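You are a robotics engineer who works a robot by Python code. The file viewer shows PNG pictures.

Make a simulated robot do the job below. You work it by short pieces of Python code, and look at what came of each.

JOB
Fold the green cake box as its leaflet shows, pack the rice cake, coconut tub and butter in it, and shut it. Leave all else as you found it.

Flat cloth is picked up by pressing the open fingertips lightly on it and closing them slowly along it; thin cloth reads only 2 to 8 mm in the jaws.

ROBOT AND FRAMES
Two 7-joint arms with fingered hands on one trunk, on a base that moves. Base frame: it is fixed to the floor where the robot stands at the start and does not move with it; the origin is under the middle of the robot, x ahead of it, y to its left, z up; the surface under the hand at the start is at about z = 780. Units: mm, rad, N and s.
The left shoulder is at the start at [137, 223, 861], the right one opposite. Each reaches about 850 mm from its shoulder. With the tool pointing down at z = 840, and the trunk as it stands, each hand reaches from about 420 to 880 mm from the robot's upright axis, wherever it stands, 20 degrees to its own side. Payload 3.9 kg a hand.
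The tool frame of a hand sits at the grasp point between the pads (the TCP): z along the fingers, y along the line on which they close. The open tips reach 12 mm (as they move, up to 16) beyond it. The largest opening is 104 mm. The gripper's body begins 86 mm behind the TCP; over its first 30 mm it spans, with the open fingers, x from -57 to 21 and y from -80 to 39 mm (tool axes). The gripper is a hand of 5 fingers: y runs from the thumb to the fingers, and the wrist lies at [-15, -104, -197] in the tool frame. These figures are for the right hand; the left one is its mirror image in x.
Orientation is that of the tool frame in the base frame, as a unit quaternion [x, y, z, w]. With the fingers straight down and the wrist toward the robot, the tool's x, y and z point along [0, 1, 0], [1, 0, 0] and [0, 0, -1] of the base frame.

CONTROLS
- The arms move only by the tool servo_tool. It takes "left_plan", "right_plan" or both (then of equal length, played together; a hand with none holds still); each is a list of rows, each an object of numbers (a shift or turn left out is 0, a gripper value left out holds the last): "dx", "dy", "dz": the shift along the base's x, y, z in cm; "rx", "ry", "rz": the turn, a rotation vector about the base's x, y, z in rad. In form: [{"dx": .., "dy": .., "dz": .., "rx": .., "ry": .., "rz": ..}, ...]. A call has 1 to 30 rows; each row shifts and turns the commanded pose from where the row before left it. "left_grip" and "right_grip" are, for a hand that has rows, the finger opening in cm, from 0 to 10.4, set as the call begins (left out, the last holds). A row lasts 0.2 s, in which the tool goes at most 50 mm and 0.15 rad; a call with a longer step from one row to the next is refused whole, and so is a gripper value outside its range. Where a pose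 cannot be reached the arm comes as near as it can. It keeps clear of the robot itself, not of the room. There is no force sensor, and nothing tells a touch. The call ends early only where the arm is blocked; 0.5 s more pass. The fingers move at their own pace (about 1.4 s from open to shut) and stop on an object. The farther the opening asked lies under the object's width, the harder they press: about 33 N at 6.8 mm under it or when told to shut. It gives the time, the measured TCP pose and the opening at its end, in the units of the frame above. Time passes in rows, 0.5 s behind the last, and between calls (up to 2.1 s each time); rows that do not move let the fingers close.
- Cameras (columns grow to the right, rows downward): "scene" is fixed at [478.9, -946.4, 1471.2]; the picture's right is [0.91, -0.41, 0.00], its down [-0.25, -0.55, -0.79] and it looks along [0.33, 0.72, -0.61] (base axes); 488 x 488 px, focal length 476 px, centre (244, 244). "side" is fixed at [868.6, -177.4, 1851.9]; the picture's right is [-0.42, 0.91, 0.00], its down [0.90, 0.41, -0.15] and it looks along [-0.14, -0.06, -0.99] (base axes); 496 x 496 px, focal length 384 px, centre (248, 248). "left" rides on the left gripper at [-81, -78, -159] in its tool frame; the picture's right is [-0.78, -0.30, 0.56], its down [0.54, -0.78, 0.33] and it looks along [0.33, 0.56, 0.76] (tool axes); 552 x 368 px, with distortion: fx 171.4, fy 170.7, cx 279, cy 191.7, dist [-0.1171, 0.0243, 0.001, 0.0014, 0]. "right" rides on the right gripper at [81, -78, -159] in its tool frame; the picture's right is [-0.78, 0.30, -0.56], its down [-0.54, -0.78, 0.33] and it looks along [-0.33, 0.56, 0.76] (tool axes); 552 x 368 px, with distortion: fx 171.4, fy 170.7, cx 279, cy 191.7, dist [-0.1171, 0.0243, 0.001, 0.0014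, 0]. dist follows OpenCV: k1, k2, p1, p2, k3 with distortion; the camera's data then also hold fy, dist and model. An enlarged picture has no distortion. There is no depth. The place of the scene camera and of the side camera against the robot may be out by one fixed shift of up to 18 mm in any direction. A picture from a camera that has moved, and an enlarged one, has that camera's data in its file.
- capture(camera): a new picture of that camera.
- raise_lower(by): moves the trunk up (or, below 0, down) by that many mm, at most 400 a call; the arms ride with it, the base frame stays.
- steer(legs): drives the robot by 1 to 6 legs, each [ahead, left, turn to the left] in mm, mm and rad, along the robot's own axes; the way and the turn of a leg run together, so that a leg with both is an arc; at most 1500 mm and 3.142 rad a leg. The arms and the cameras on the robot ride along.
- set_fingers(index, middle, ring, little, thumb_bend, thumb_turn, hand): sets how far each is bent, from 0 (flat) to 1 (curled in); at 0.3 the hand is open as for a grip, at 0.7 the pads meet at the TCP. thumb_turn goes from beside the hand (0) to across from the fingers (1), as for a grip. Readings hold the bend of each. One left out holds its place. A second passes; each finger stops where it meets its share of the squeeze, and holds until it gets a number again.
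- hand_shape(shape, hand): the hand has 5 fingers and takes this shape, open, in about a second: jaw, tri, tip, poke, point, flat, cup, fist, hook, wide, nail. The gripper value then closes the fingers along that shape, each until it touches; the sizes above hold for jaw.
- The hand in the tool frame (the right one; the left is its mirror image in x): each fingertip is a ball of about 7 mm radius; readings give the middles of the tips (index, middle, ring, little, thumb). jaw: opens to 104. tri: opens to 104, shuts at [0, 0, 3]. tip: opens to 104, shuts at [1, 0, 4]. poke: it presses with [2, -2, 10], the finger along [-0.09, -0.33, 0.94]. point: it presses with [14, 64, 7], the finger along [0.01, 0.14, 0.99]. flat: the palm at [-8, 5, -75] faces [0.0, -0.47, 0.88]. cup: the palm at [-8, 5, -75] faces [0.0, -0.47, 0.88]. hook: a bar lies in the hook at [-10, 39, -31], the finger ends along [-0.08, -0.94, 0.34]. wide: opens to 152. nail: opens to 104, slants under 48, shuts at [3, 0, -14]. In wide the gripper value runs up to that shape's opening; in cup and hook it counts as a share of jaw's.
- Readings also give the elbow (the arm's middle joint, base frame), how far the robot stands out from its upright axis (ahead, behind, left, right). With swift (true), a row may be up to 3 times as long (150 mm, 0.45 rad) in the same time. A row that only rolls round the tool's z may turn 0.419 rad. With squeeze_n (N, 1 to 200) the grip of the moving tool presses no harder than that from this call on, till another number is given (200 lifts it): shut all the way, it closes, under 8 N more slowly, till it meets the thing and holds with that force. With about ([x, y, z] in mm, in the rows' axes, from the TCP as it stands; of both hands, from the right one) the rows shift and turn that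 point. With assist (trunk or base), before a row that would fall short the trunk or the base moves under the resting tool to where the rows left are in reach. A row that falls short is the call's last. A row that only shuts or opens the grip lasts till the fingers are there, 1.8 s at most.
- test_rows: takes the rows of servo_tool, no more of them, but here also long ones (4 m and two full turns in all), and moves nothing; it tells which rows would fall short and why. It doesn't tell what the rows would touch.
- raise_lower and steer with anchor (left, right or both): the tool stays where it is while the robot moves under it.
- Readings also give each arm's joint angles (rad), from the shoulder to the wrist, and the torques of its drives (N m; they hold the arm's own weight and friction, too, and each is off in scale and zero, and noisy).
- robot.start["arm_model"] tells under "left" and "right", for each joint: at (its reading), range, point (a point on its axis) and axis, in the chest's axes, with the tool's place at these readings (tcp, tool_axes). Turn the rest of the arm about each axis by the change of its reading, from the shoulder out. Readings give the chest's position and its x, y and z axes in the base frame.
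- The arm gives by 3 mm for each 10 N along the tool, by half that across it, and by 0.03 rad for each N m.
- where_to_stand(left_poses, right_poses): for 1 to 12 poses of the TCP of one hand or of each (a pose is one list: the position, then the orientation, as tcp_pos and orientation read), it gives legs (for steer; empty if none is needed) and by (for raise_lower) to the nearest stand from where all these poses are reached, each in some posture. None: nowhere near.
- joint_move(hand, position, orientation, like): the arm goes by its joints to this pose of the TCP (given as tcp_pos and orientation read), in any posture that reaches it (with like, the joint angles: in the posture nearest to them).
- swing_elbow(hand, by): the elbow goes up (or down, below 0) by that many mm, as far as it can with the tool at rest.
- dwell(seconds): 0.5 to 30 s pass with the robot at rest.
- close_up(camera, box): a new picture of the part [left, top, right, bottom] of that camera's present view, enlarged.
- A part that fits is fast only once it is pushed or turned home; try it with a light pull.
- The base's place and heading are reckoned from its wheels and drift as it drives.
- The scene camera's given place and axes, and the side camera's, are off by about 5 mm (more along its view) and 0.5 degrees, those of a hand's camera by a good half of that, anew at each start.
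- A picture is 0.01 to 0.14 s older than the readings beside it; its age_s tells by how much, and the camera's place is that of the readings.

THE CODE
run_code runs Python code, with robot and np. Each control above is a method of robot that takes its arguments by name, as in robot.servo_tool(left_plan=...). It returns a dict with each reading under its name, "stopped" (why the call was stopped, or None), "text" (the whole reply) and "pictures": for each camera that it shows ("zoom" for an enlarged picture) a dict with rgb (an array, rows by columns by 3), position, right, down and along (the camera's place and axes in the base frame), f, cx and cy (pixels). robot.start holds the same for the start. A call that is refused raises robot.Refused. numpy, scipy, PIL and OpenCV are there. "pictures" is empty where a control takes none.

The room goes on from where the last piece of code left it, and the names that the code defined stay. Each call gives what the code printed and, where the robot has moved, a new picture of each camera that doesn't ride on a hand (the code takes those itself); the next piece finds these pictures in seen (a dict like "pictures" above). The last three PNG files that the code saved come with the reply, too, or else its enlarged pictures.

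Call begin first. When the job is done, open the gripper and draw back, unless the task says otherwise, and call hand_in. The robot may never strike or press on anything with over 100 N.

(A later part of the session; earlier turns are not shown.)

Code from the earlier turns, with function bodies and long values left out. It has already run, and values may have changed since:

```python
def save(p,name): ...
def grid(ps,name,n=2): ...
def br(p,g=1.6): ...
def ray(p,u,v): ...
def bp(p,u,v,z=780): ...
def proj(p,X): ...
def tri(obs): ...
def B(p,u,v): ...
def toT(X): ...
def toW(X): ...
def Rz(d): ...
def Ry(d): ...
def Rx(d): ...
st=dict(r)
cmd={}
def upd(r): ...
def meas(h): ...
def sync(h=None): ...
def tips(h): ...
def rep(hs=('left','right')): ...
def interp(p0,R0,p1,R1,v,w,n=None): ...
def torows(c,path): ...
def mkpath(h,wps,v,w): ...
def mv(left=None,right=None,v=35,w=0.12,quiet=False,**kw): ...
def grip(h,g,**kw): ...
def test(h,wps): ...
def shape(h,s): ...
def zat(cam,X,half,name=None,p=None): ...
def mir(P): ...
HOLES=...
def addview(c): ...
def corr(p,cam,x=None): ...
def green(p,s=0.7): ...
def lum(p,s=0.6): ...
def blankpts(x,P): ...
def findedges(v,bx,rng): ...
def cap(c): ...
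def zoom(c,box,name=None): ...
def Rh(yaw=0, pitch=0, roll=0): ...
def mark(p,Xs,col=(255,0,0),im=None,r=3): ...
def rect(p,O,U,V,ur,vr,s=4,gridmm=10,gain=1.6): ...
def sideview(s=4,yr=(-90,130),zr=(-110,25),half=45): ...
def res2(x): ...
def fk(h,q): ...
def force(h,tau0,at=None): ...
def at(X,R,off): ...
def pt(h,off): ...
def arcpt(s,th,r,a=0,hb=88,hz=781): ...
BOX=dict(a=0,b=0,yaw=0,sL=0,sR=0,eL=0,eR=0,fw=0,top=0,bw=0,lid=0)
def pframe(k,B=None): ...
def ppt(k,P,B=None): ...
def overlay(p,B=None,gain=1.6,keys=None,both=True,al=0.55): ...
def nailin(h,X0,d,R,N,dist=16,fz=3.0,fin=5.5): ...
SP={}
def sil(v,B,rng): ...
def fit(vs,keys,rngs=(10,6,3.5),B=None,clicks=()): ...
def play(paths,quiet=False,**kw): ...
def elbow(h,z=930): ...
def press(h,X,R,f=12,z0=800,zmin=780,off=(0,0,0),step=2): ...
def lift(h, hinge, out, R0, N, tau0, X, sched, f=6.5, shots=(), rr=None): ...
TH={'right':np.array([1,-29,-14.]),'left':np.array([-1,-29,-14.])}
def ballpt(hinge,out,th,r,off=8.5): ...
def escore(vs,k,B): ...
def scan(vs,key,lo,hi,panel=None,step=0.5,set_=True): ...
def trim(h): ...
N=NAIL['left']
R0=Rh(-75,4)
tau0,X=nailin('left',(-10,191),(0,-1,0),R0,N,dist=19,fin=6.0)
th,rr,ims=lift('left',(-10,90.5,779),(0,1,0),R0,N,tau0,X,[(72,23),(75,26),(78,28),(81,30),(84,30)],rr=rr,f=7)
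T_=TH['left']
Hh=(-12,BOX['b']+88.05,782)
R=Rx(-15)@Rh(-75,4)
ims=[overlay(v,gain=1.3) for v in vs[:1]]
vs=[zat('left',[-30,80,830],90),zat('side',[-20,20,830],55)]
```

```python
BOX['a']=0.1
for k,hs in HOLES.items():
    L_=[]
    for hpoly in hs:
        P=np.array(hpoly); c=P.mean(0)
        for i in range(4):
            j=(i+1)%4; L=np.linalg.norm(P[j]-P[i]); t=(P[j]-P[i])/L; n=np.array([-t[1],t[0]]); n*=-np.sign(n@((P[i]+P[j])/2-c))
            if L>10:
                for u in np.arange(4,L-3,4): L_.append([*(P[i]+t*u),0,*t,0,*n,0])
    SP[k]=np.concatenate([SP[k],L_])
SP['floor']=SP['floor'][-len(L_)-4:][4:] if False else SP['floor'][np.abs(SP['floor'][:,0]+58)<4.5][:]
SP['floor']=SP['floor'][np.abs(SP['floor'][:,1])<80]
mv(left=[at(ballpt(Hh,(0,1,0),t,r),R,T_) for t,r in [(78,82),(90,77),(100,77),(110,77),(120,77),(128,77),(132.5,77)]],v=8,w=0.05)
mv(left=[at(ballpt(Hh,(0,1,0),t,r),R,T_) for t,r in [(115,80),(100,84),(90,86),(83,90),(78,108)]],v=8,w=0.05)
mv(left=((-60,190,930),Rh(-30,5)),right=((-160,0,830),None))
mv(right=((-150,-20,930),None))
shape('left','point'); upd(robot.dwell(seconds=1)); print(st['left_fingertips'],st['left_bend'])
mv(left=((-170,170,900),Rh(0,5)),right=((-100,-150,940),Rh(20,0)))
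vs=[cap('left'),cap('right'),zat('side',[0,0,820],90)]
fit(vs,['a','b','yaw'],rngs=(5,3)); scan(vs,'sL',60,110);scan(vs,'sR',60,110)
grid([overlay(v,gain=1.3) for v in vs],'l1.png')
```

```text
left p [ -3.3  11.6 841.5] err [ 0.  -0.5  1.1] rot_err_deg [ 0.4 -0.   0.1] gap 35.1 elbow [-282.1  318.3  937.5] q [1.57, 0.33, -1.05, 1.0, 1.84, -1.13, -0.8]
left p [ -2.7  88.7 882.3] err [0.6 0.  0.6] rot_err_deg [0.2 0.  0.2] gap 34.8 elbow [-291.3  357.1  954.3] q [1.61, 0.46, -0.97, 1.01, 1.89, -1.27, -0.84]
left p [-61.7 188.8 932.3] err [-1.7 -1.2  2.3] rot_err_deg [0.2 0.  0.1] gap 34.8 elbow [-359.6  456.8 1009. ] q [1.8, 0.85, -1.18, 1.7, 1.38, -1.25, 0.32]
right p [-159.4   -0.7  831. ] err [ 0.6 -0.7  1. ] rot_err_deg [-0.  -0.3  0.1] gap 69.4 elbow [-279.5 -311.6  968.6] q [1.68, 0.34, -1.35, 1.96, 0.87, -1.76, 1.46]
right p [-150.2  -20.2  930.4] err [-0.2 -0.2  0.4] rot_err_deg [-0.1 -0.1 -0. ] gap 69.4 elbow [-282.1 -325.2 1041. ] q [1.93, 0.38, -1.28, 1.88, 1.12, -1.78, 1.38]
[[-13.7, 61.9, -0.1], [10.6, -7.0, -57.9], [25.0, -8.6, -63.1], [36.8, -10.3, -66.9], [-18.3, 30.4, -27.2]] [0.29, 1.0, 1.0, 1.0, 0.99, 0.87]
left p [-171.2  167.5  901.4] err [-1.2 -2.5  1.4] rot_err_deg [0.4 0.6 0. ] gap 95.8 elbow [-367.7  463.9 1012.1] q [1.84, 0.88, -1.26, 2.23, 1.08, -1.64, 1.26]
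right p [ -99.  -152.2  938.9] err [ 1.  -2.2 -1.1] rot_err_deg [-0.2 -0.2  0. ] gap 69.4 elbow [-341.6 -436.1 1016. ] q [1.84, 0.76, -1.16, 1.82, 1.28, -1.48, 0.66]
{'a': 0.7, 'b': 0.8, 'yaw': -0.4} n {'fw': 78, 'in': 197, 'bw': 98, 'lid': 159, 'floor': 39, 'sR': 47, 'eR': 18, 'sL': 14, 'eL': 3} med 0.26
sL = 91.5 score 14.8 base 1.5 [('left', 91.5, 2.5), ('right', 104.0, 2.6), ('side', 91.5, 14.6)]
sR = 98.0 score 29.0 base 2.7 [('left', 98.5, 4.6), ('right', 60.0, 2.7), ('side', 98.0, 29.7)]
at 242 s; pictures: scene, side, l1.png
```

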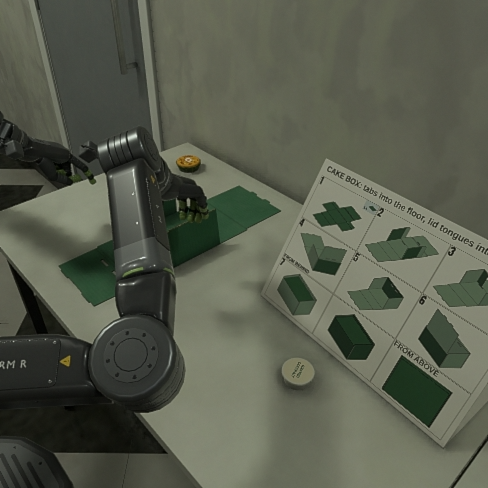

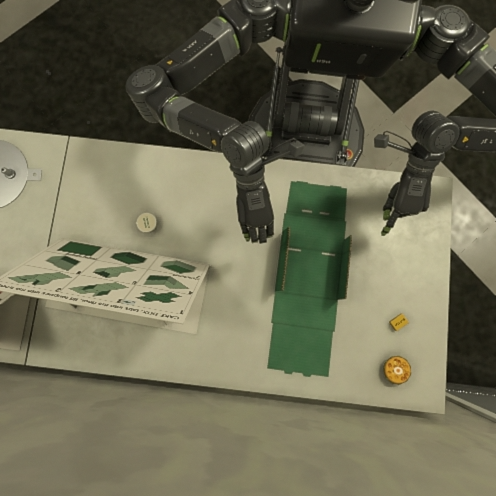

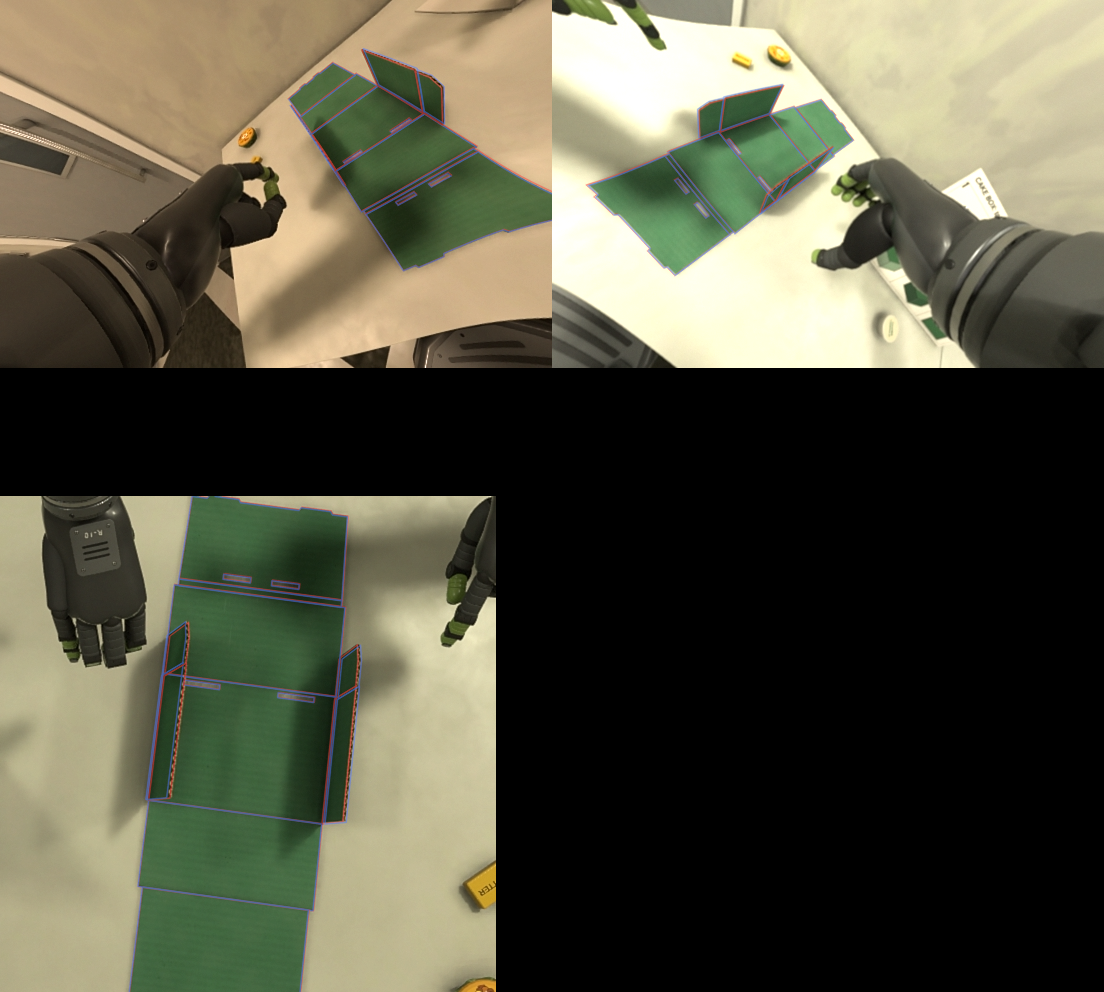

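```python
sync()
print(test('right',[((10,-5,930),Rh(35,0)),((10,-5,785),Rh(35,0))]))
mv(right=((10,-3,930),Rh(35,0)))
mv(right=((10,-3,830),None),v=20)
tauR=press('right',(10,-3),Rh(35,0),f=14,z0=800)
IX={'left':np.array([-13.7,62,0.]),'right':np.array([13.7,62,0.])}
def earpt(s,phi,r,z,off=8.5):
    p=np.radians(phi); d=np.array([-np.cos(p),-s*np.sin(p)]); t=np.array([np.sin(p),-s*np.cos(p)])
    xy=np.array([-61.8,s*88.05])+r*d-off*t
    Rb,tb=pframe('floor'); X=Rb@np.array([*xy,0])+tb; X[2]=z; return X
R=Rh(0,8); I_=IX['left']
mv(left=[at(earpt(1,0,32,850)+[0,25,0],R,I_),at(earpt(1,0,32,802)+[0,12,0],R,I_)],v=20)
tau0=np.array(st['left_joint torques']); print(tips('left'))
grid([overlay(zat('left',[-70,80,820],70),gain=1.3),overlay(zat('side',[-80,40,820],55),gain=1.3)],'l1.png')
```

```text
every row is in reach
right fingertips at the last pose, as now bent (base frame): [[750.0, -17.0, 783.0], [764.0, -27.0, 783.0], [777.0, -36.0, 787.0], [790.0, -45.0, 800.0], [704.0, -88.0, 784.0]]
right p [  8.6  -1.6 930.9] err [-1.4  1.4  0.9] rot_err_deg [ 0.1  0.2 -0.2] gap 69.4 elbow [-270.  -276.4 1024.2] q [1.87, 0.23, -1.2, 1.11, 1.29, -1.31, 0.25]
right p [  9.7  -2.  833.1] err [-0.3  1.   3.1] rot_err_deg [ 0.2  0.  -0.2] gap 69.4 elbow [-273.  -289.5  971.1] q [1.7, 0.28, -1.27, 1.2, 1.19, -1.16, 0.3]
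press right 782.0 [ 10.6   0.5 793.5] [-0.2 -1.  15.8] tips z [789.7 789.6 794.  806.5 790.8] elbow z 955.8
left p [-152.4  125.   793.4] err [1.4 1.3 0. ] rot_err_deg [-0.5 -0.3  0. ] gap 95.8 elbow [-344.3  438.3  958.4] q [1.61, 0.76, -1.45, 2.21, 0.66, -1.52, 1.43]
[[ -91.2  111.4  802.5]
 [-167.7  136.1  849.6]
 [-170.   150.5  854.4]
 [-172.3  162.3  857.8]
 [-126.3  107.   824.9]]
at 253 s; pictures: scene, side, l1.png
```

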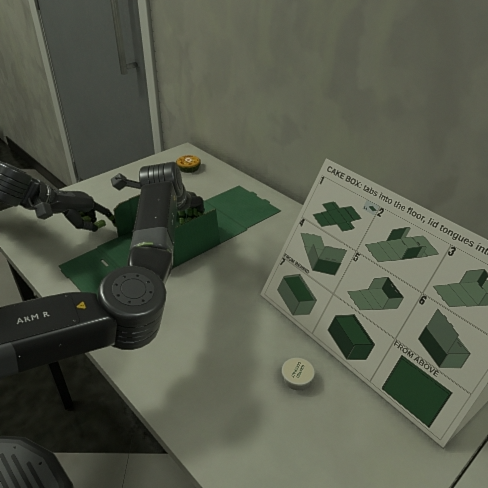

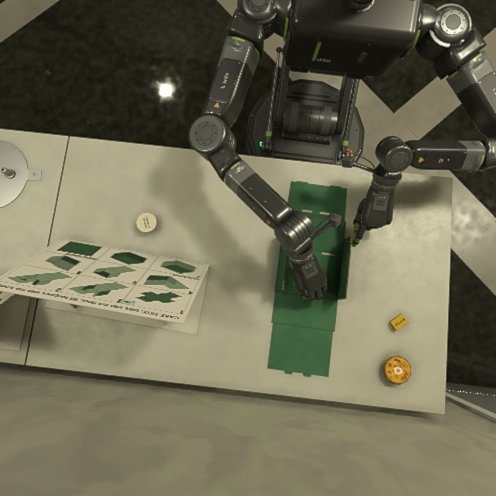

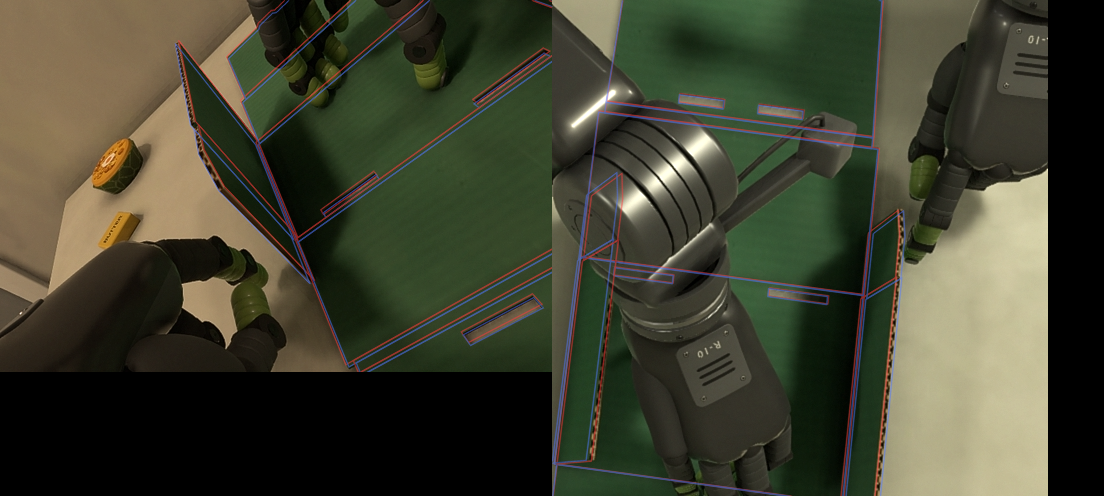

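```python
for ph in [0,20,40,60,75,90]:
    mv(left=at(earpt(1,ph,30,802),R,I_),v=5,quiet=True); print(ph,tips('left')[0],force('left',tau0,pt('left',I_)))
vs=[zat('left',[-60,70,830],70),zat('side',[-50,50,820],45)]
scan(vs,'sL',80,120); scan(vs,'eL',30,120)
grid([overlay(v,gain=1.3) for v in vs],'l1.png')
```

```text
0 [-90.2 100.7 802.7] [-0.4  0.2 -0. ]
20 [-91.1  89.5 802.5] [-1.   1.5  0.3]
40 [-89.9  83.9 800.6] [-4.5  5.8  2.5]
60 [-84.8  74.8 801.1] [-6.6  8.5  2.4]
75 [-78.5  68.7 801.7] [-9.1  9.6  3.5]
90 [-66.8  61.4 804.6] [-8.4  8.7  2.9]
sL = 114.0 score 19.3 base 6.0 [('left', 113.0, 8.4), ('side', 114.5, 11.7)]
eL = 34.5 score 23.8 base 12.6 [('left', 35.0, 11.0), ('side', 37.5, 14.0)]
at 260 s; pictures: scene, side, l1.png
```

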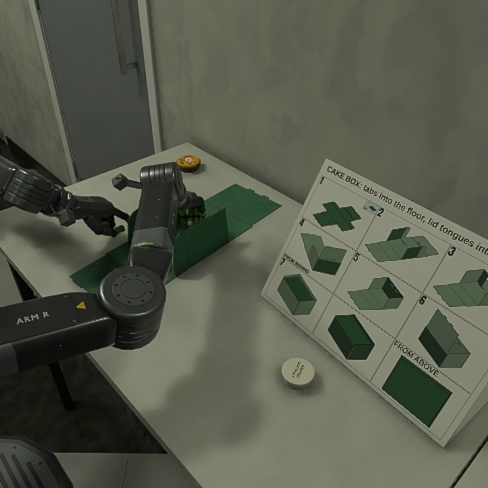

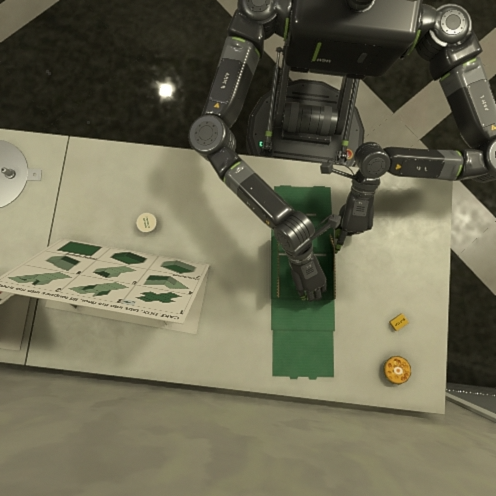

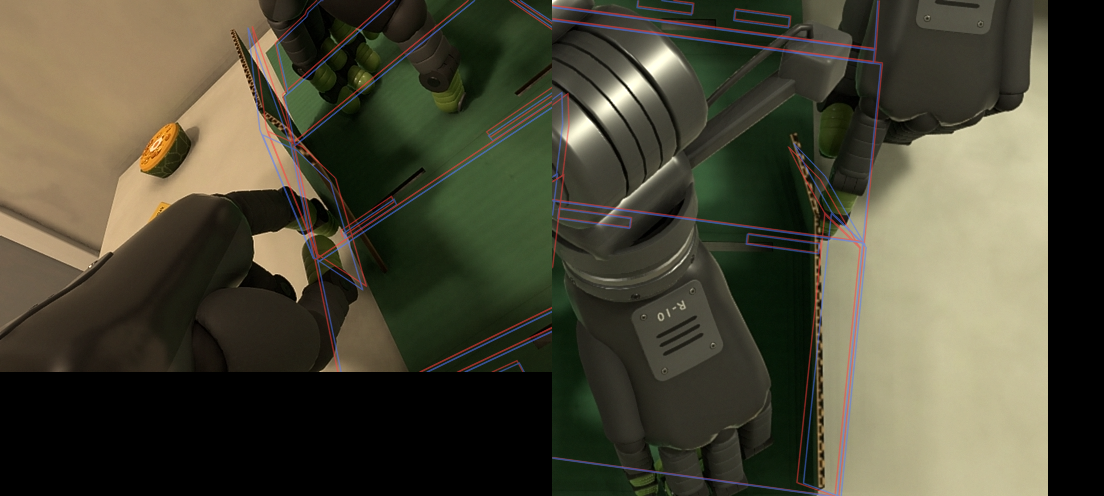

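```python
ims=[br(zat('left',[-70,55,795],31),2.2),br(zat('right',[-70,55,810],45),1.6)]
mv(left=(cmd['left'][0]+[-14,14,0],None),v=4,quiet=True); print(force('left',tau0,pt('left',I_)))
mv(left=(cmd['left'][0]+[-25,30,0],None),v=10,quiet=True)
ims+=[br(zat('left',[-70,65,805],45),2.2)]
BOX.update(a=8,b=-8,yaw=6,sL=92,eL=0)
vs=[cap('left'),zat('side',[0,0,790],115)]
fit(vs,['a','b','yaw'],rngs=(14,10,6,3))
vs2=[zat('left',[-60,70,830],70),zat('side',[-10,20,820],55)]
scan(vs2,'sL',70,120); scan(vs2,'eL',-10,90); scan(vs2,'sR',70,120)
grid(ims+[overlay(v,gain=1.3) for v in vs+vs2[:1]],'l1.png')
```

```text
[-0.9  0.3  0.3]
{'a': 10.6, 'b': -15.8, 'yaw': 6.4} n {'fw': 23, 'in': 102, 'bw': 56, 'lid': 80, 'sR': 34, 'sL': 38, 'eL': 12, 'floor': 3, 'eR': 3} med 0.32
sL = 91.5 score 28.4 base 4.7 [('left', 91.0, 17.2), ('side', 91.5, 30.3)]
eL = 1.0 score 20.3 base 13.3 [('left', 79.5, 13.6), ('side', 1.5, 12.1)]
sR = 98.0 score 26.3 base 1.7 [('left', 70.0, 0.0), ('side', 98.0, 34.5)]
at 263 s; pictures: scene, side, l1.png
```

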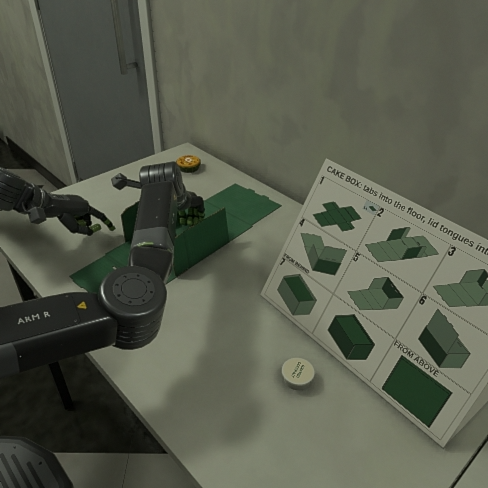

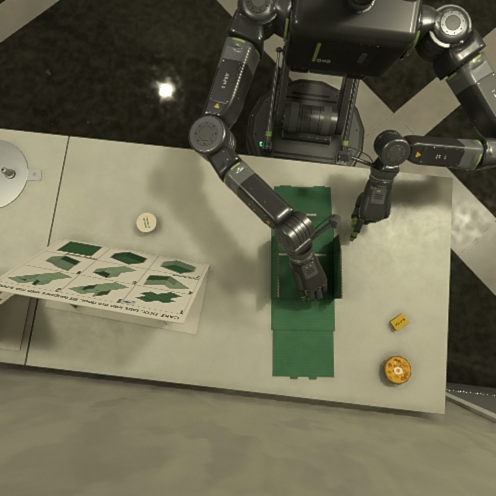

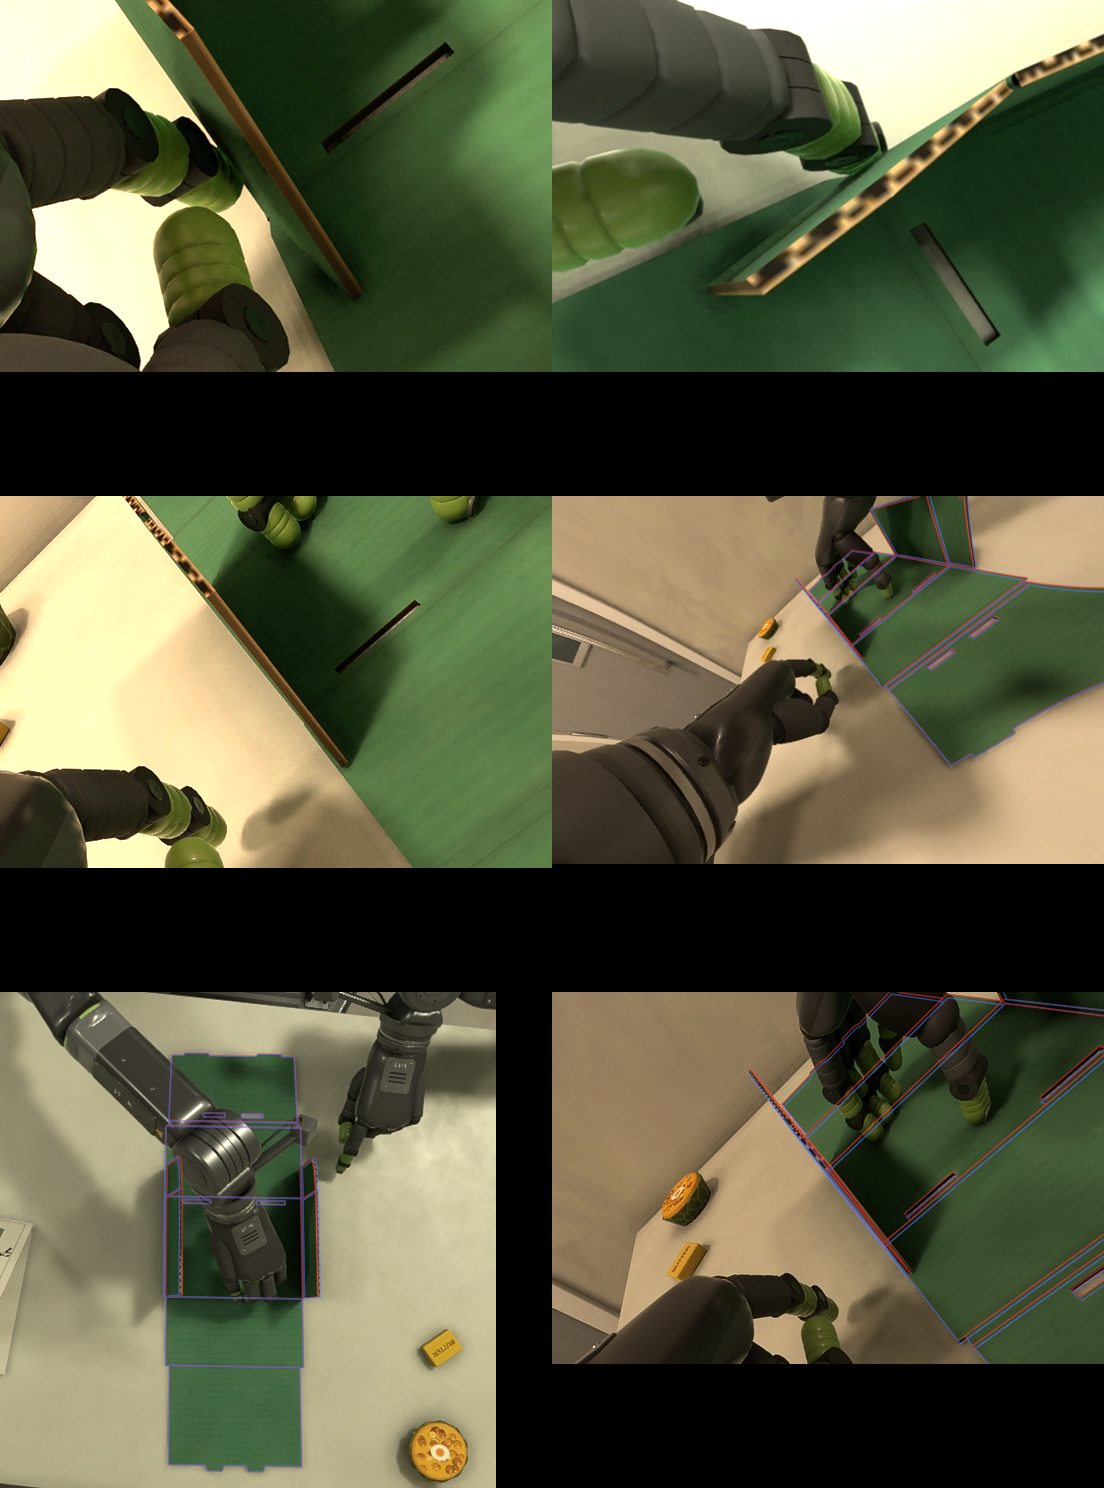

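```python
def BP(a,b,z):
    Rb,tb=pframe('floor'); X=Rb@np.array([a,b,0.])+tb; X[2]=z; return X
def RB(yaw=0,pitch=0,roll=0): return Rh(yaw+BOX['yaw'],pitch,roll)
BOX['eL']=1
mv(right=(cmd['right'][0]+[0,0,22],None),v=8,quiet=True); sync('right')
mv(right=(BP(10,0,900),None),v=20,quiet=True)
print(test('right',[(BP(12,0,900),RB(70)),(BP(12,0,790),RB(70)),(BP(12,25,785),RB(70))]))
mv(right=(BP(12,2,900),RB(70)))
mv(right=(BP(12,2,803),None),v=15); elbow('right',940)
print(tips('right'))
vs=[zat('left',BP(-20,70,830),70),zat('side',BP(-10,20,820),55),zat('right',BP(0,60,830),70)]
grid([overlay(v,gain=1.5) for v in vs],'l1.png')
```

```text
every row is in reach
right fingertips at the last pose, as now bent (base frame): [[726.0, 4.0, 781.0], [743.0, 5.0, 781.0], [759.0, 7.0, 785.0], [775.0, 9.0, 798.0], [738.0, -81.0, 782.0]]
right p [ 23.3 -11.9 900.1] err [1.  0.5 0.1] rot_err_deg [0.1 0.3 0.2] gap 72.1 elbow [-266.1 -217.6 1024.2] q [1.84, 0.04, -1.03, 0.51, 1.62, -1.45, -0.88]
right p [ 24.1 -11.4 802.5] err [ 1.8  1.  -0.5] rot_err_deg [ 0.1  0.2 -0.1] gap 72.1 elbow [-266.4 -232.7  964.7] q [1.67, 0.1, -1.09, 0.62, 1.61, -1.31, -0.9]
[[ 28.2  31.9 798.3]
 [ 44.2  26.3 798.5]
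 [ 60.6  24.2 802.6]
 [ 76.6  21.2 815. ]
 [ 13.8 -52.7 799.9]]
at 269 s; pictures: scene, side, l1.png
```

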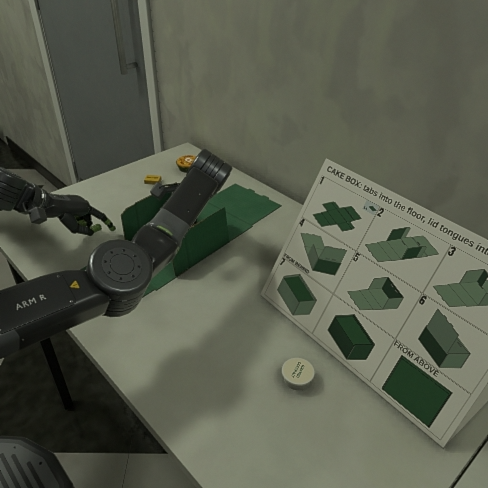

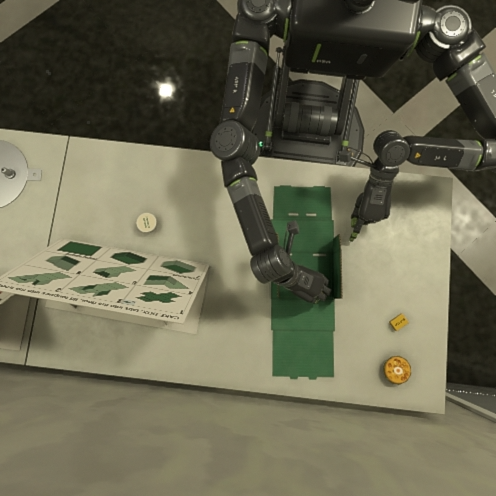

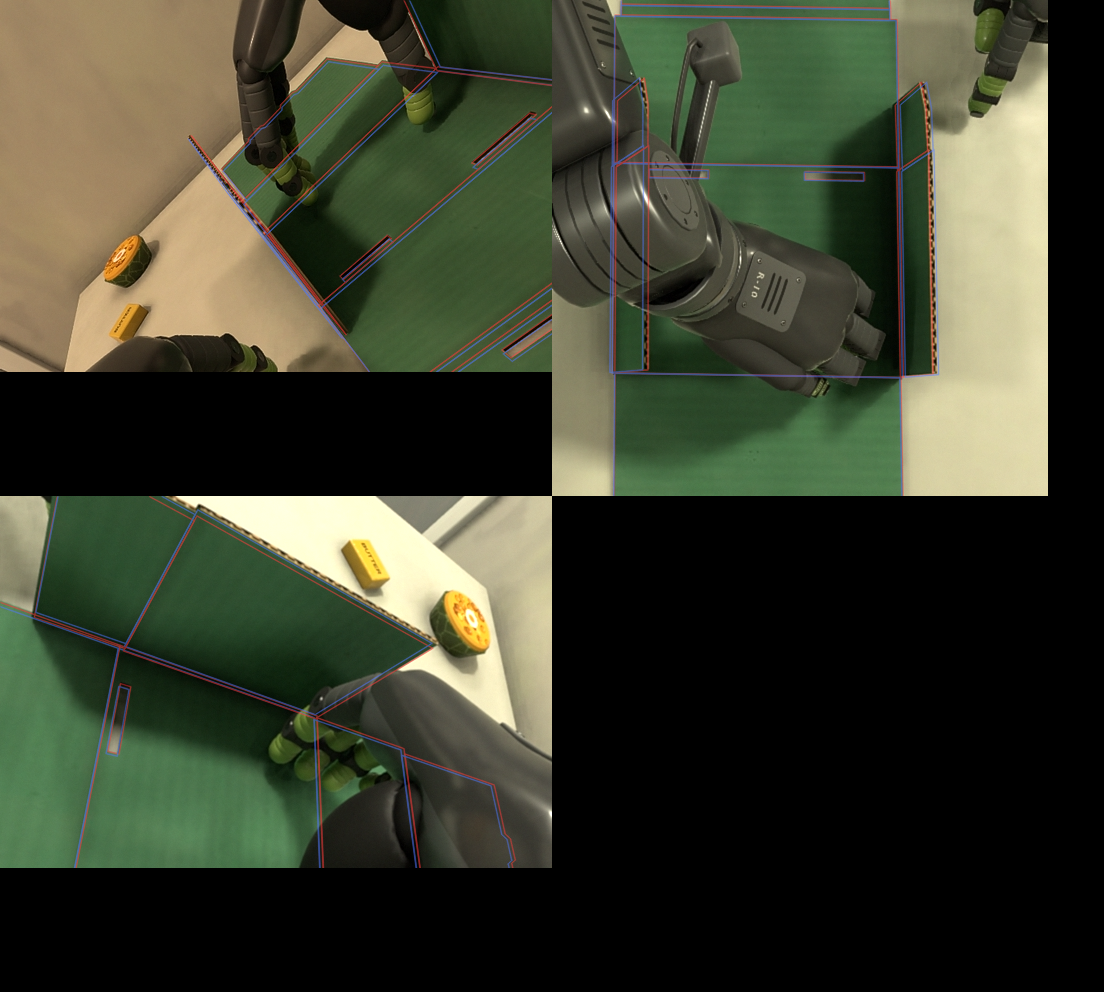

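```python
Rl=RB(0,8)
mv(left=at(BP(-125,60,815),Rl,I_),v=15,quiet=True)
press('left',BP(-125,60,0)[:2],Rl,f=7,z0=797,off=I_,step=1.5)
mv(right=(BP(6,8,798),None),v=5,quiet=True); t0=np.array(st['right_joint torques'])
for b in [12,16,19,22,25,28]:
    mv(right=(BP(6,b,798),None),v=4,quiet=True)
    a=scan([zat('side',BP(0,88,860),42)],'sL',75,100)
    print(b,force('right',t0))
    if a<87: break
tauR=press('right',BP(6,b,0)[:2],RB(70),f=19,z0=795)
vs=[zat('side',BP(-10,20,820),55),zat('right',BP(0,60,830),70)]
scan(vs,'sL',75,100); fit(vs,['a','b','yaw'],rngs=(4,3))
grid([overlay(v,gain=1.5) for v in vs],'l1.png')
```

```text
press left 782.0 [-121.3   31.4  787.6] [-3.1  0.1  7.7] tips z [788.7 833.6 838.4 841.7 809.6] elbow z 941.0
sL = 91.5 score 23.8 base 0.4 [('side', 91.5, 33.9)]
12 [-0.6 -0.4  0.6]
sL = 91.5 score 23.8 base 0.4 [('side', 91.5, 33.9)]
16 [-0.8 -0.3  0.8]
sL = 91.5 score 23.8 base 0.4 [('side', 91.5, 34.0)]
19 [-0.3 -0.4  0.4]
sL = 91.5 score 23.8 base 0.4 [('side', 91.5, 34.0)]
22 [-0.2 -0.2  0.2]
sL = 89.0 score 22.6 base 1.7 [('side', 89.0, 32.9)]
25 [-0.4 -0.4  0.3]
sL = 87.0 score 22.8 base 2.3 [('side', 87.0, 28.5)]
28 [-0.1 -0.5  0.5]
press right 781.0 [ 14.1  12.5 794.3] [-0.  -1.4 21.1] tips z [790.3 791.8 794.9 807.4 792.2] elbow z 959.8
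sL = 85.0 score 22.0 base 6.9 [('side', 85.0, 28.8), ('right', 82.0, 15.5)]
{'a': 10.5, 'b': -15.8, 'yaw': 6.5} n {'sL': 37, 'eL': 22, 'fw': 10, 'bw': 27, 'floor': 19} med 0.55
at 289 s; pictures: scene, side, l1.png
```

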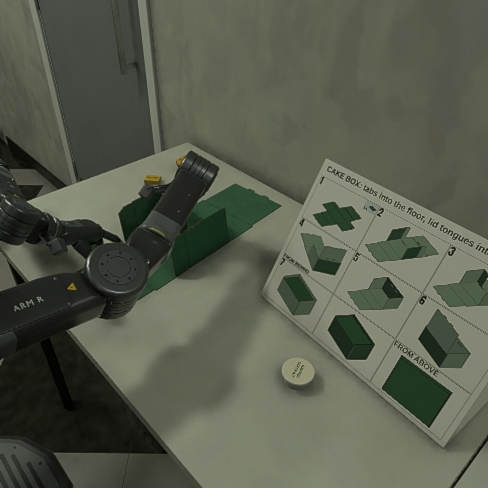

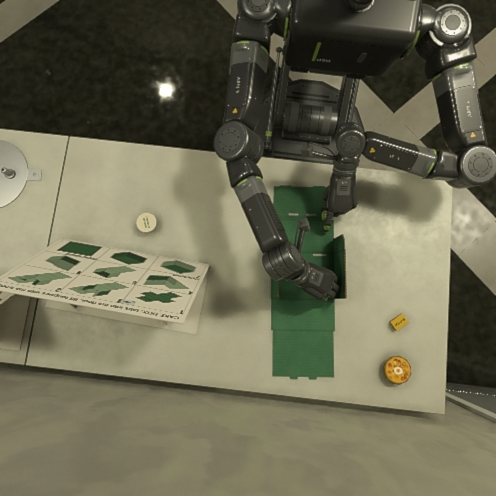

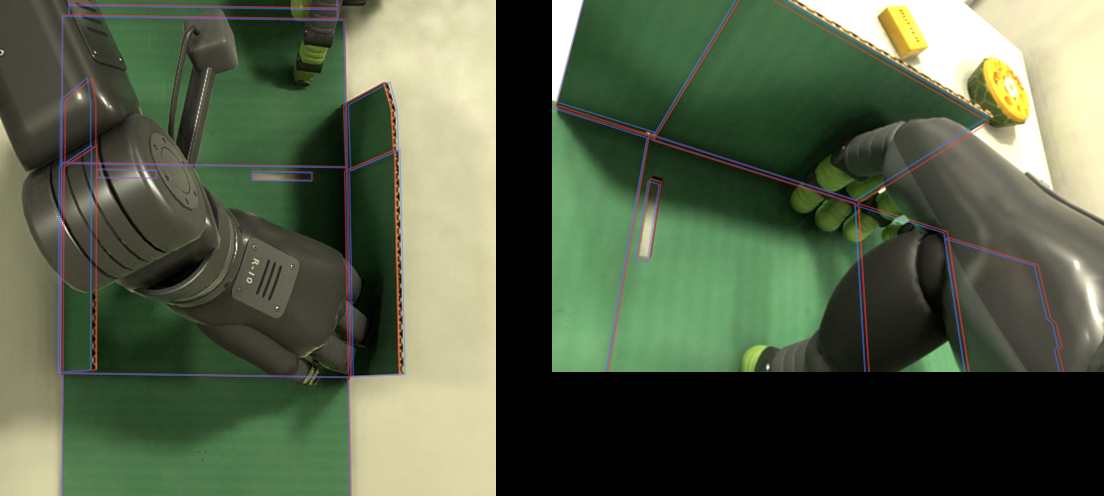

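```python
def earp(s,phi,r,h,off=8.5):
    k='eL' if s>0 else 'eR'; B={**BOX,k:phi}
    return ppt(k,[-61.8-r,s*(88.05+h),-off],B)
mv(left=[at(BP(-128,60,805),Rl,I_),at(BP(-128,112,808),Rl,I_),at(BP(-95,112,808),Rl,I_)],v=12,quiet=True); sync('left')
mv(left=at(earp(1,-8,33,26),Rl,I_),v=5,quiet=True); tau0=np.array(st['left_joint torques'])
for ph in [5,15,25,35,45,55,65,75,85]:
    mv(left=at(earp(1,ph,33,26),Rl,I_),v=4,quiet=True); F=force('left',tau0,pt('left',I_)); print(ph,tips('left')[0]-earp(1,ph,33,26),F)
    if np.linalg.norm(F)>10: break
vs=[zat('left',BP(-60,70,830),70),zat('side',BP(-50,50,820),45),zat('right',BP(-60,70,830),70)]
scan(vs,'sL',75,120); scan(vs,'eL',0,120)
grid([overlay(v,gain=1.3) for v in vs],'l1.png')
```

```text
5 [1.9 1.  0.5] [-0.8  1.   0.6]
15 [ 1.9 -1.  -0. ] [-2.   1.6  1.4]
25 [ 0.  -2.1 -0.3] [-1.4  2.4 -0. ]
35 [-2.   0.1  0.8] [-2.   2.6  0.3]
45 [ 0.  -0.2  1.4] [-2.7  2.5  0.1]
55 [ 0.4 -1.6  0.7] [-2.2  1.9 -0.1]
65 [ 0.2 -1.6  0.8] [-2.5  1.7  0.2]
75 [-0.3 -2.  -0.5] [-1.9  1.  -0.2]
85 [ 1.4 -1.5  0.5] [-2.7  1.2 -0.3]
sL = 84.5 score 36.0 base 15.6 [('left', 84.0, 14.3), ('side', 85.0, 31.7), ('right', 83.0, 14.3)]
eL = 85.5 score 29.8 base 17.7 [('left', 87.0, 12.0), ('side', 84.5, 10.6), ('right', 83.0, 12.6)]
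at 301 s; pictures: scene, side, l1.png
```

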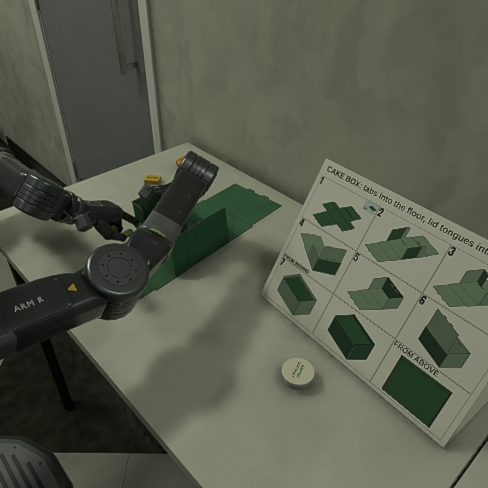

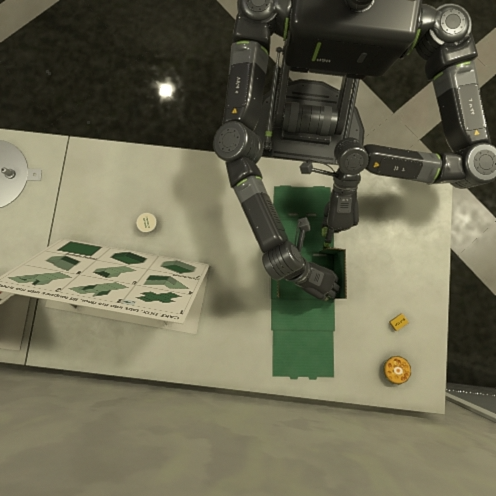

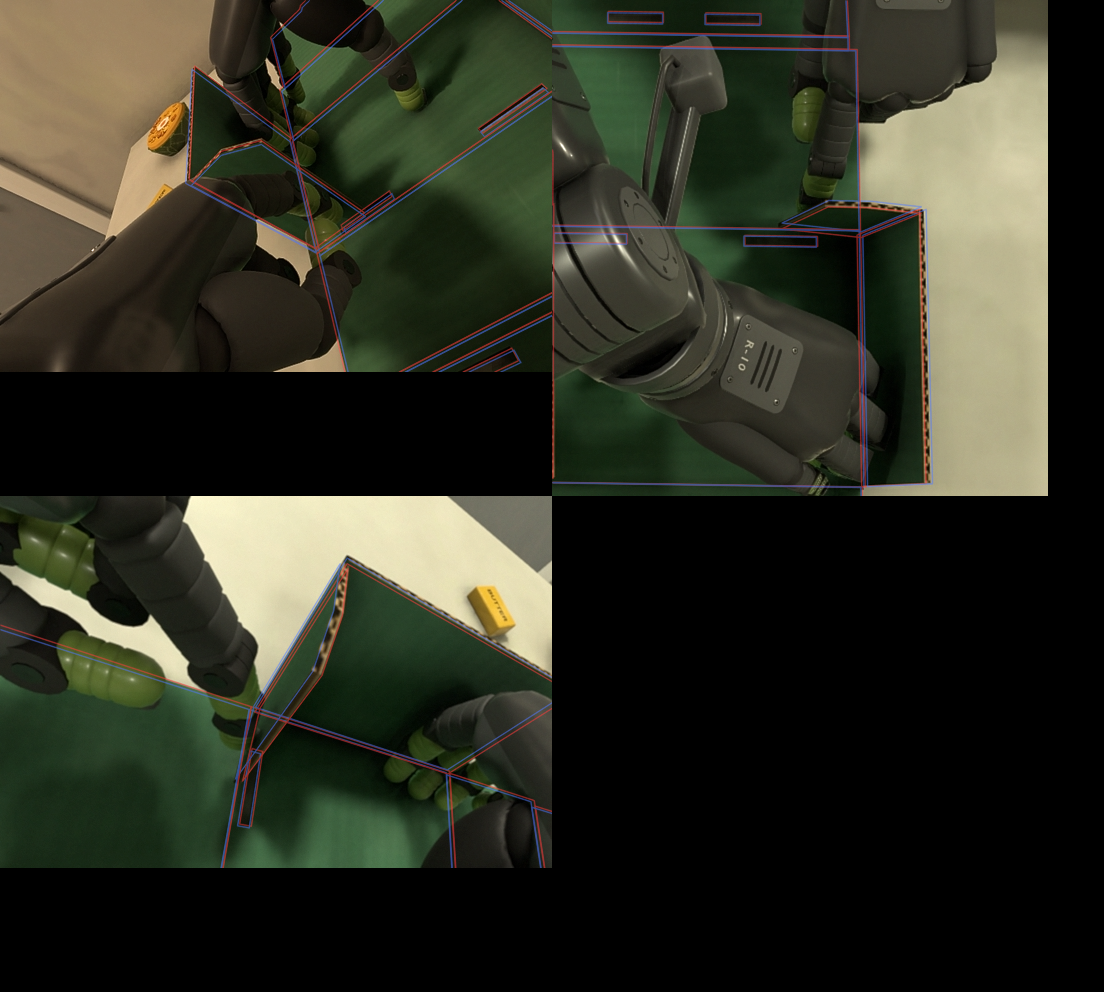

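```python
for ph in [95,105,115,122,127]:
    mv(left=at(earp(1,ph,31,26),Rl,I_),v=4,quiet=True); F=force('left',tau0,pt('left',I_)); print(ph,tips('left')[0]-earp(1,ph,31,26),F)
    if np.linalg.norm(F)>10: break
vs=[zat('left',BP(-60,70,830),70),zat('side',BP(-50,50,820),45),zat('right',BP(-60,70,830),70)]
scan(vs,'sL',70,100); scan(vs,'eL',90,150); ims=[overlay(vs[1],gain=1.5)]
mv(left=[at(earp(1,ph,31,26),Rl,I_) for ph in [110,95,80]]+[at(earp(1,80,31,26)+[-25,0,0],Rl,I_)],v=6,quiet=True)
vs=[zat('left',BP(-60,70,830),70),zat('side',BP(-50,50,820),45),zat('right',BP(-60,70,830),70)]
scan(vs,'sL',70,100); scan(vs,'eL',50,120)
grid(ims+[overlay(v,gain=1.5) for v in vs],'l1.png')
```

```text
95 [ 0.3 -3.3 -0.3] [-2.9 -0.1  0.3]
105 [ 1.9 -2.7  1.4] [-2.2  0.  -0.5]
115 [-2.5 -2.4  0.5] [-3.  -0.2  0.8]
122 [-0.4 -3.4  0.2] [-3.  -0.1  0.2]
127 [-2.5 -1.2  1.2] [-3.  -0.4  0.3]
sL = 84.0 score 36.6 base 13.2 [('left', 84.0, 15.4), ('side', 84.0, 26.7), ('right', 81.5, 13.7)]
eL = 131.5 score 28.3 base 19.6 [('left', 132.0, 10.0), ('side', 127.0, 13.0), ('right', 137.5, 10.4)]
sL = 80.5 score 35.4 base 9.6 [('left', 80.5, 12.3), ('side', 80.5, 29.1), ('right', 78.0, 10.7)]
eL = 86.0 score 30.5 base 18.5 [('left', 101.5, 11.1), ('side', 86.5, 10.8), ('right', 85.5, 12.0)]
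at 308 s; pictures: scene, side, l1.png
```

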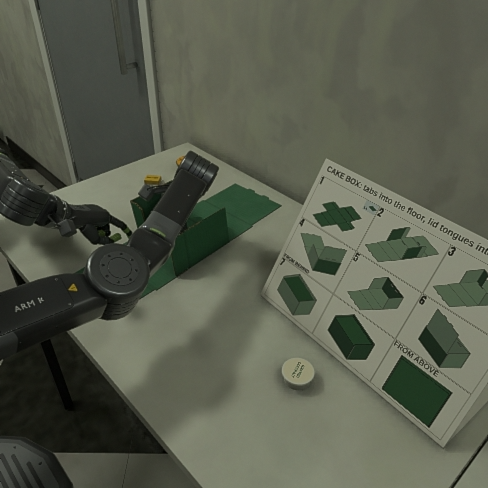

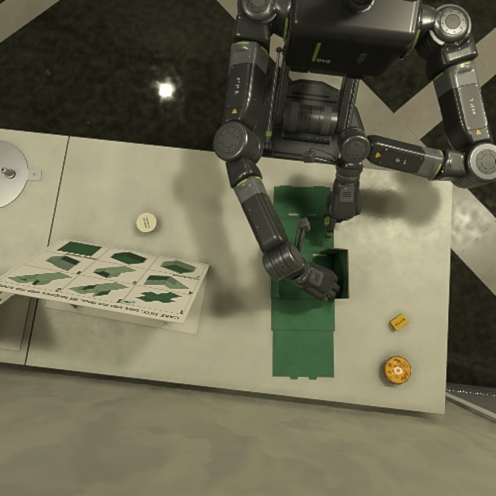

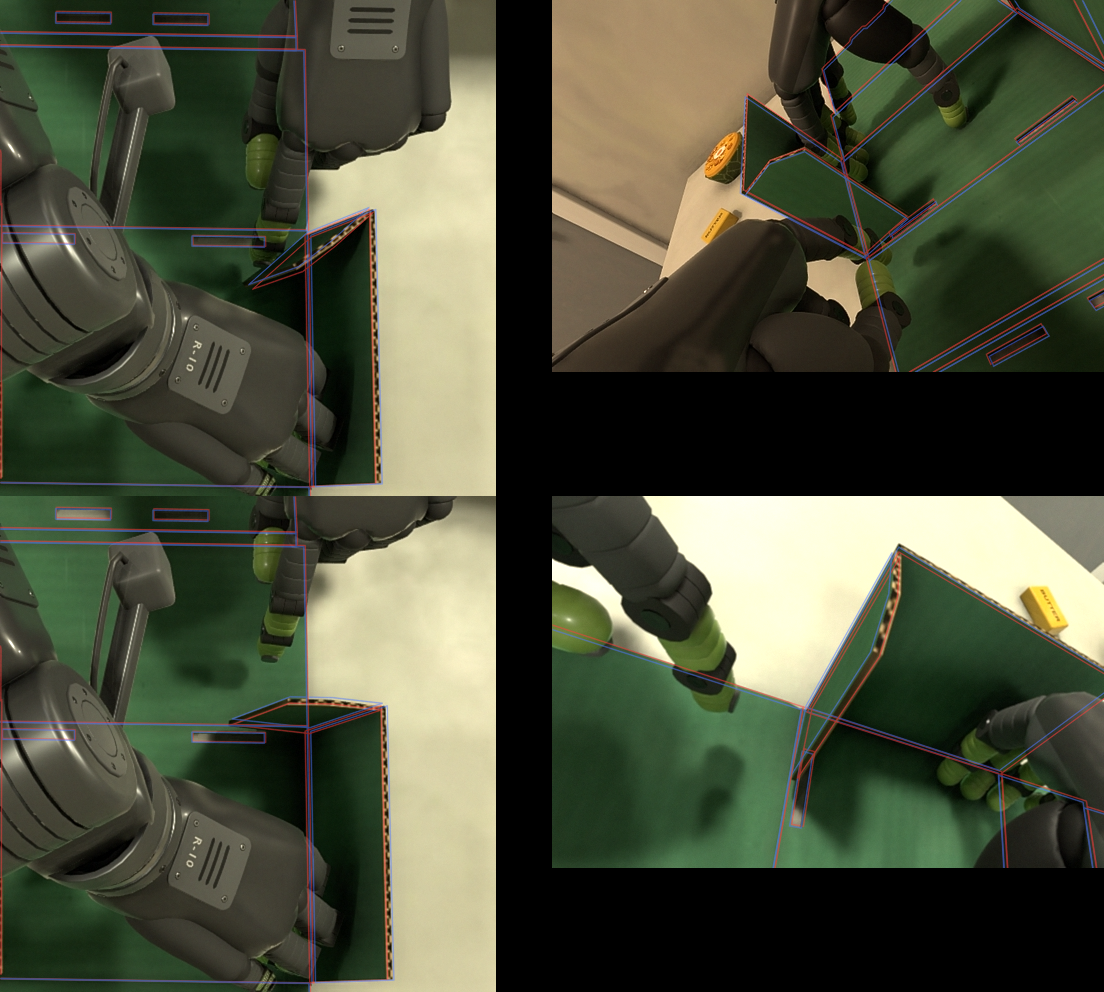

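```python
mv(right=(cmd['right'][0]+[0,0,18],None),v=6,quiet=True); sync()
mv(right=(BP(6,10,810),None),left=at(BP(-135,90,850),Rl,I_),v=8,quiet=True)
mv(right=(BP(6,0,930),None),left=at(BP(-110,190,930),Rl,I_),v=25)
mv(right=(BP(-120,-170,930),RB(0,8)),left=(BP(-60,170,930),RB(-30,0)))
shape('right','point'); shape('left','jaw'); grip('left',70); upd(robot.dwell(seconds=1))
print(st['right_fingertips'],st['left_fingertips'])
vs=[cap('left'),cap('right'),zat('side',[0,0,820],90)]
fit(vs,['a','b','yaw'],rngs=(5,3)); vz=[zat('side',BP(-20,0,830),55)]; scan(vz,'sL',60,110);scan(vz,'sR',60,110)
sync()
mv(right=at(BP(-135,-55,830),RB(0,8),IX['right']),left=(BP(6,-2,920),RB(-70)))
press('right',BP(-135,-55,0)[:2],RB(0,8),f=7,z0=797,off=IX['right'],step=1.5)
mv(left=(BP(6,-2,803),None),v=15); elbow('left',940)
mv(left=(BP(6,-8,798),None),v=5,quiet=True); t0=np.array(st['left_joint torques'])
for b in [-12,-16,-19,-22,-25,-27,-29,-31]:
    mv(left=(BP(6,b,798),None),v=4,quiet=True)
    a=scan([zat('side',BP(0,-88,860),42)],'sR',75,105)
    print(b,force('left',t0))
    if a<87.5: break
grid([overlay(zat('side',BP(-20,0,830),60),gain=1.4),overlay(cap('left'),gain=1.3)],'l1.png')
```

```text
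left p [-180.6  167.9  920.6] err [ 2.2  0.7 -0.8] rot_err_deg [ 0.   0.1 -0.1] gap 95.8 elbow [-366.   455.3 1036.7] q [1.94, 0.85, -1.32, 2.28, 1.08, -1.73, 1.44]
right p [ 15.7 -15.5 930. ] err [-0.8 -0.4  0. ] rot_err_deg [0. 0. 0.] gap 70.4 elbow [-268.3 -222.2 1038. ] q [1.89, 0.06, -1.03, 0.55, 1.63, -1.49, -0.84]
left p [-67.5 144.7 928.8] err [ 0.9 -1.6 -1.2] rot_err_deg [-0.3  0.1  0.2] gap 95.8 elbow [-337.   427.4 1029.6] q [1.89, 0.73, -1.29, 1.69, 1.33, -1.34, 0.56]
right p [ -90.8 -199.7  930.4] err [-1.3 -1.5  0.4] rot_err_deg [ 0.2 -0.2  0.1] gap 70.4 elbow [-373.  -465.6  996.8] q [1.74, 0.89, -1.12, 1.96, 1.06, -1.46, 0.87]
[[13.8, 62.0, 0.3], [-8.8, -6.0, -58.0], [-25.0, -8.7, -63.9], [-37.5, -9.9, -67.3], [17.8, 30.4, -27.8]] [[-6.0, 42.5, 3.6], [11.1, 43.0, 3.7], [26.9, 43.0, 0.1], [43.8, 44.9, -12.5], [0.0, -43.0, 2.9]]
{'a': 10.7, 'b': -15.9, 'yaw': 6.5} n {'sL': 118, 'eL': 3, 'fw': 91, 'in': 221, 'bw': 87, 'lid': 162, 'floor': 39, 'sR': 75, 'eR': 31} med 0.28
sL = 80.5 score 18.8 base 2.8 [('side', 80.5, 23.2)]
sR = 98.0 score 26.8 base 0.7 [('side', 98.0, 35.5)]
left p [ 17.2 -16.1 922.9] err [0.3 1.1 2.9] rot_err_deg [ 0.4 -0.3 -0. ] gap 69.5 elbow [-264.3  241.9 1032.6] q [1.88, 0.1, -1.18, 0.76, 1.6, -1.31, -0.46]
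right p [-174.8 -104.6  821.4] err [1.9 1.8 0. ] rot_err_deg [-0.2  0.2  0.1] gap 0.0 elbow [-347.3 -430.6  948. ] q [1.58, 0.75, -1.31, 2.29, 0.74, -1.58, 1.31]
press right 780.5 [-116.5  -84.6  787.7] [-1.2 -0.7  8.5] tips z [789.2 834.  839.4 842.5 810. ] elbow z 921.5
left p [ 16.6 -16.4 802.7] err [-0.3  0.9 -0.3] rot_err_deg [ 0.4 -0.4 -0. ] gap 69.5 elbow [-265.5  259.9  967.5] q [1.68, 0.16, -1.27, 0.87, 1.56, -1.12, -0.48]
sR = 98.0 score 26.5 base 1.4 [('side', 98.0, 36.4)]
-12 [ 0.6 -0.2 -0.9]
sR = 98.0 score 26.6 base 1.4 [('side', 98.0, 36.4)]
-16 [ 1.1 -0.4 -0.8]
sR = 98.0 score 26.6 base 1.4 [('side', 98.0, 36.4)]
-19 [ 0.4 -0.2 -0.7]
sR = 96.5 score 29.4 base 1.4 [('side', 96.5, 34.8)]
-22 [ 0.5 -0.1 -0.7]
sR = 92.0 score 25.2 base 1.5 [('side', 92.0, 36.1)]
-25 [ 0.4  0.1 -0.3]
sR = 90.5 score 27.7 base 5.7 [('side', 90.5, 34.6)]
-27 [ 0.7  0.2 -0.5]
sR = 88.5 score 27.3 base 5.6 [('side', 88.5, 36.4)]
-29 [ 0.3  0.3 -0.2]
sR = 86.5 score 23.9 base 5.7 [('side', 86.5, 35.4)]
-31 [ 0.9  0.4 -0.5]
at 342 s; pictures: scene, side, l1.png
```

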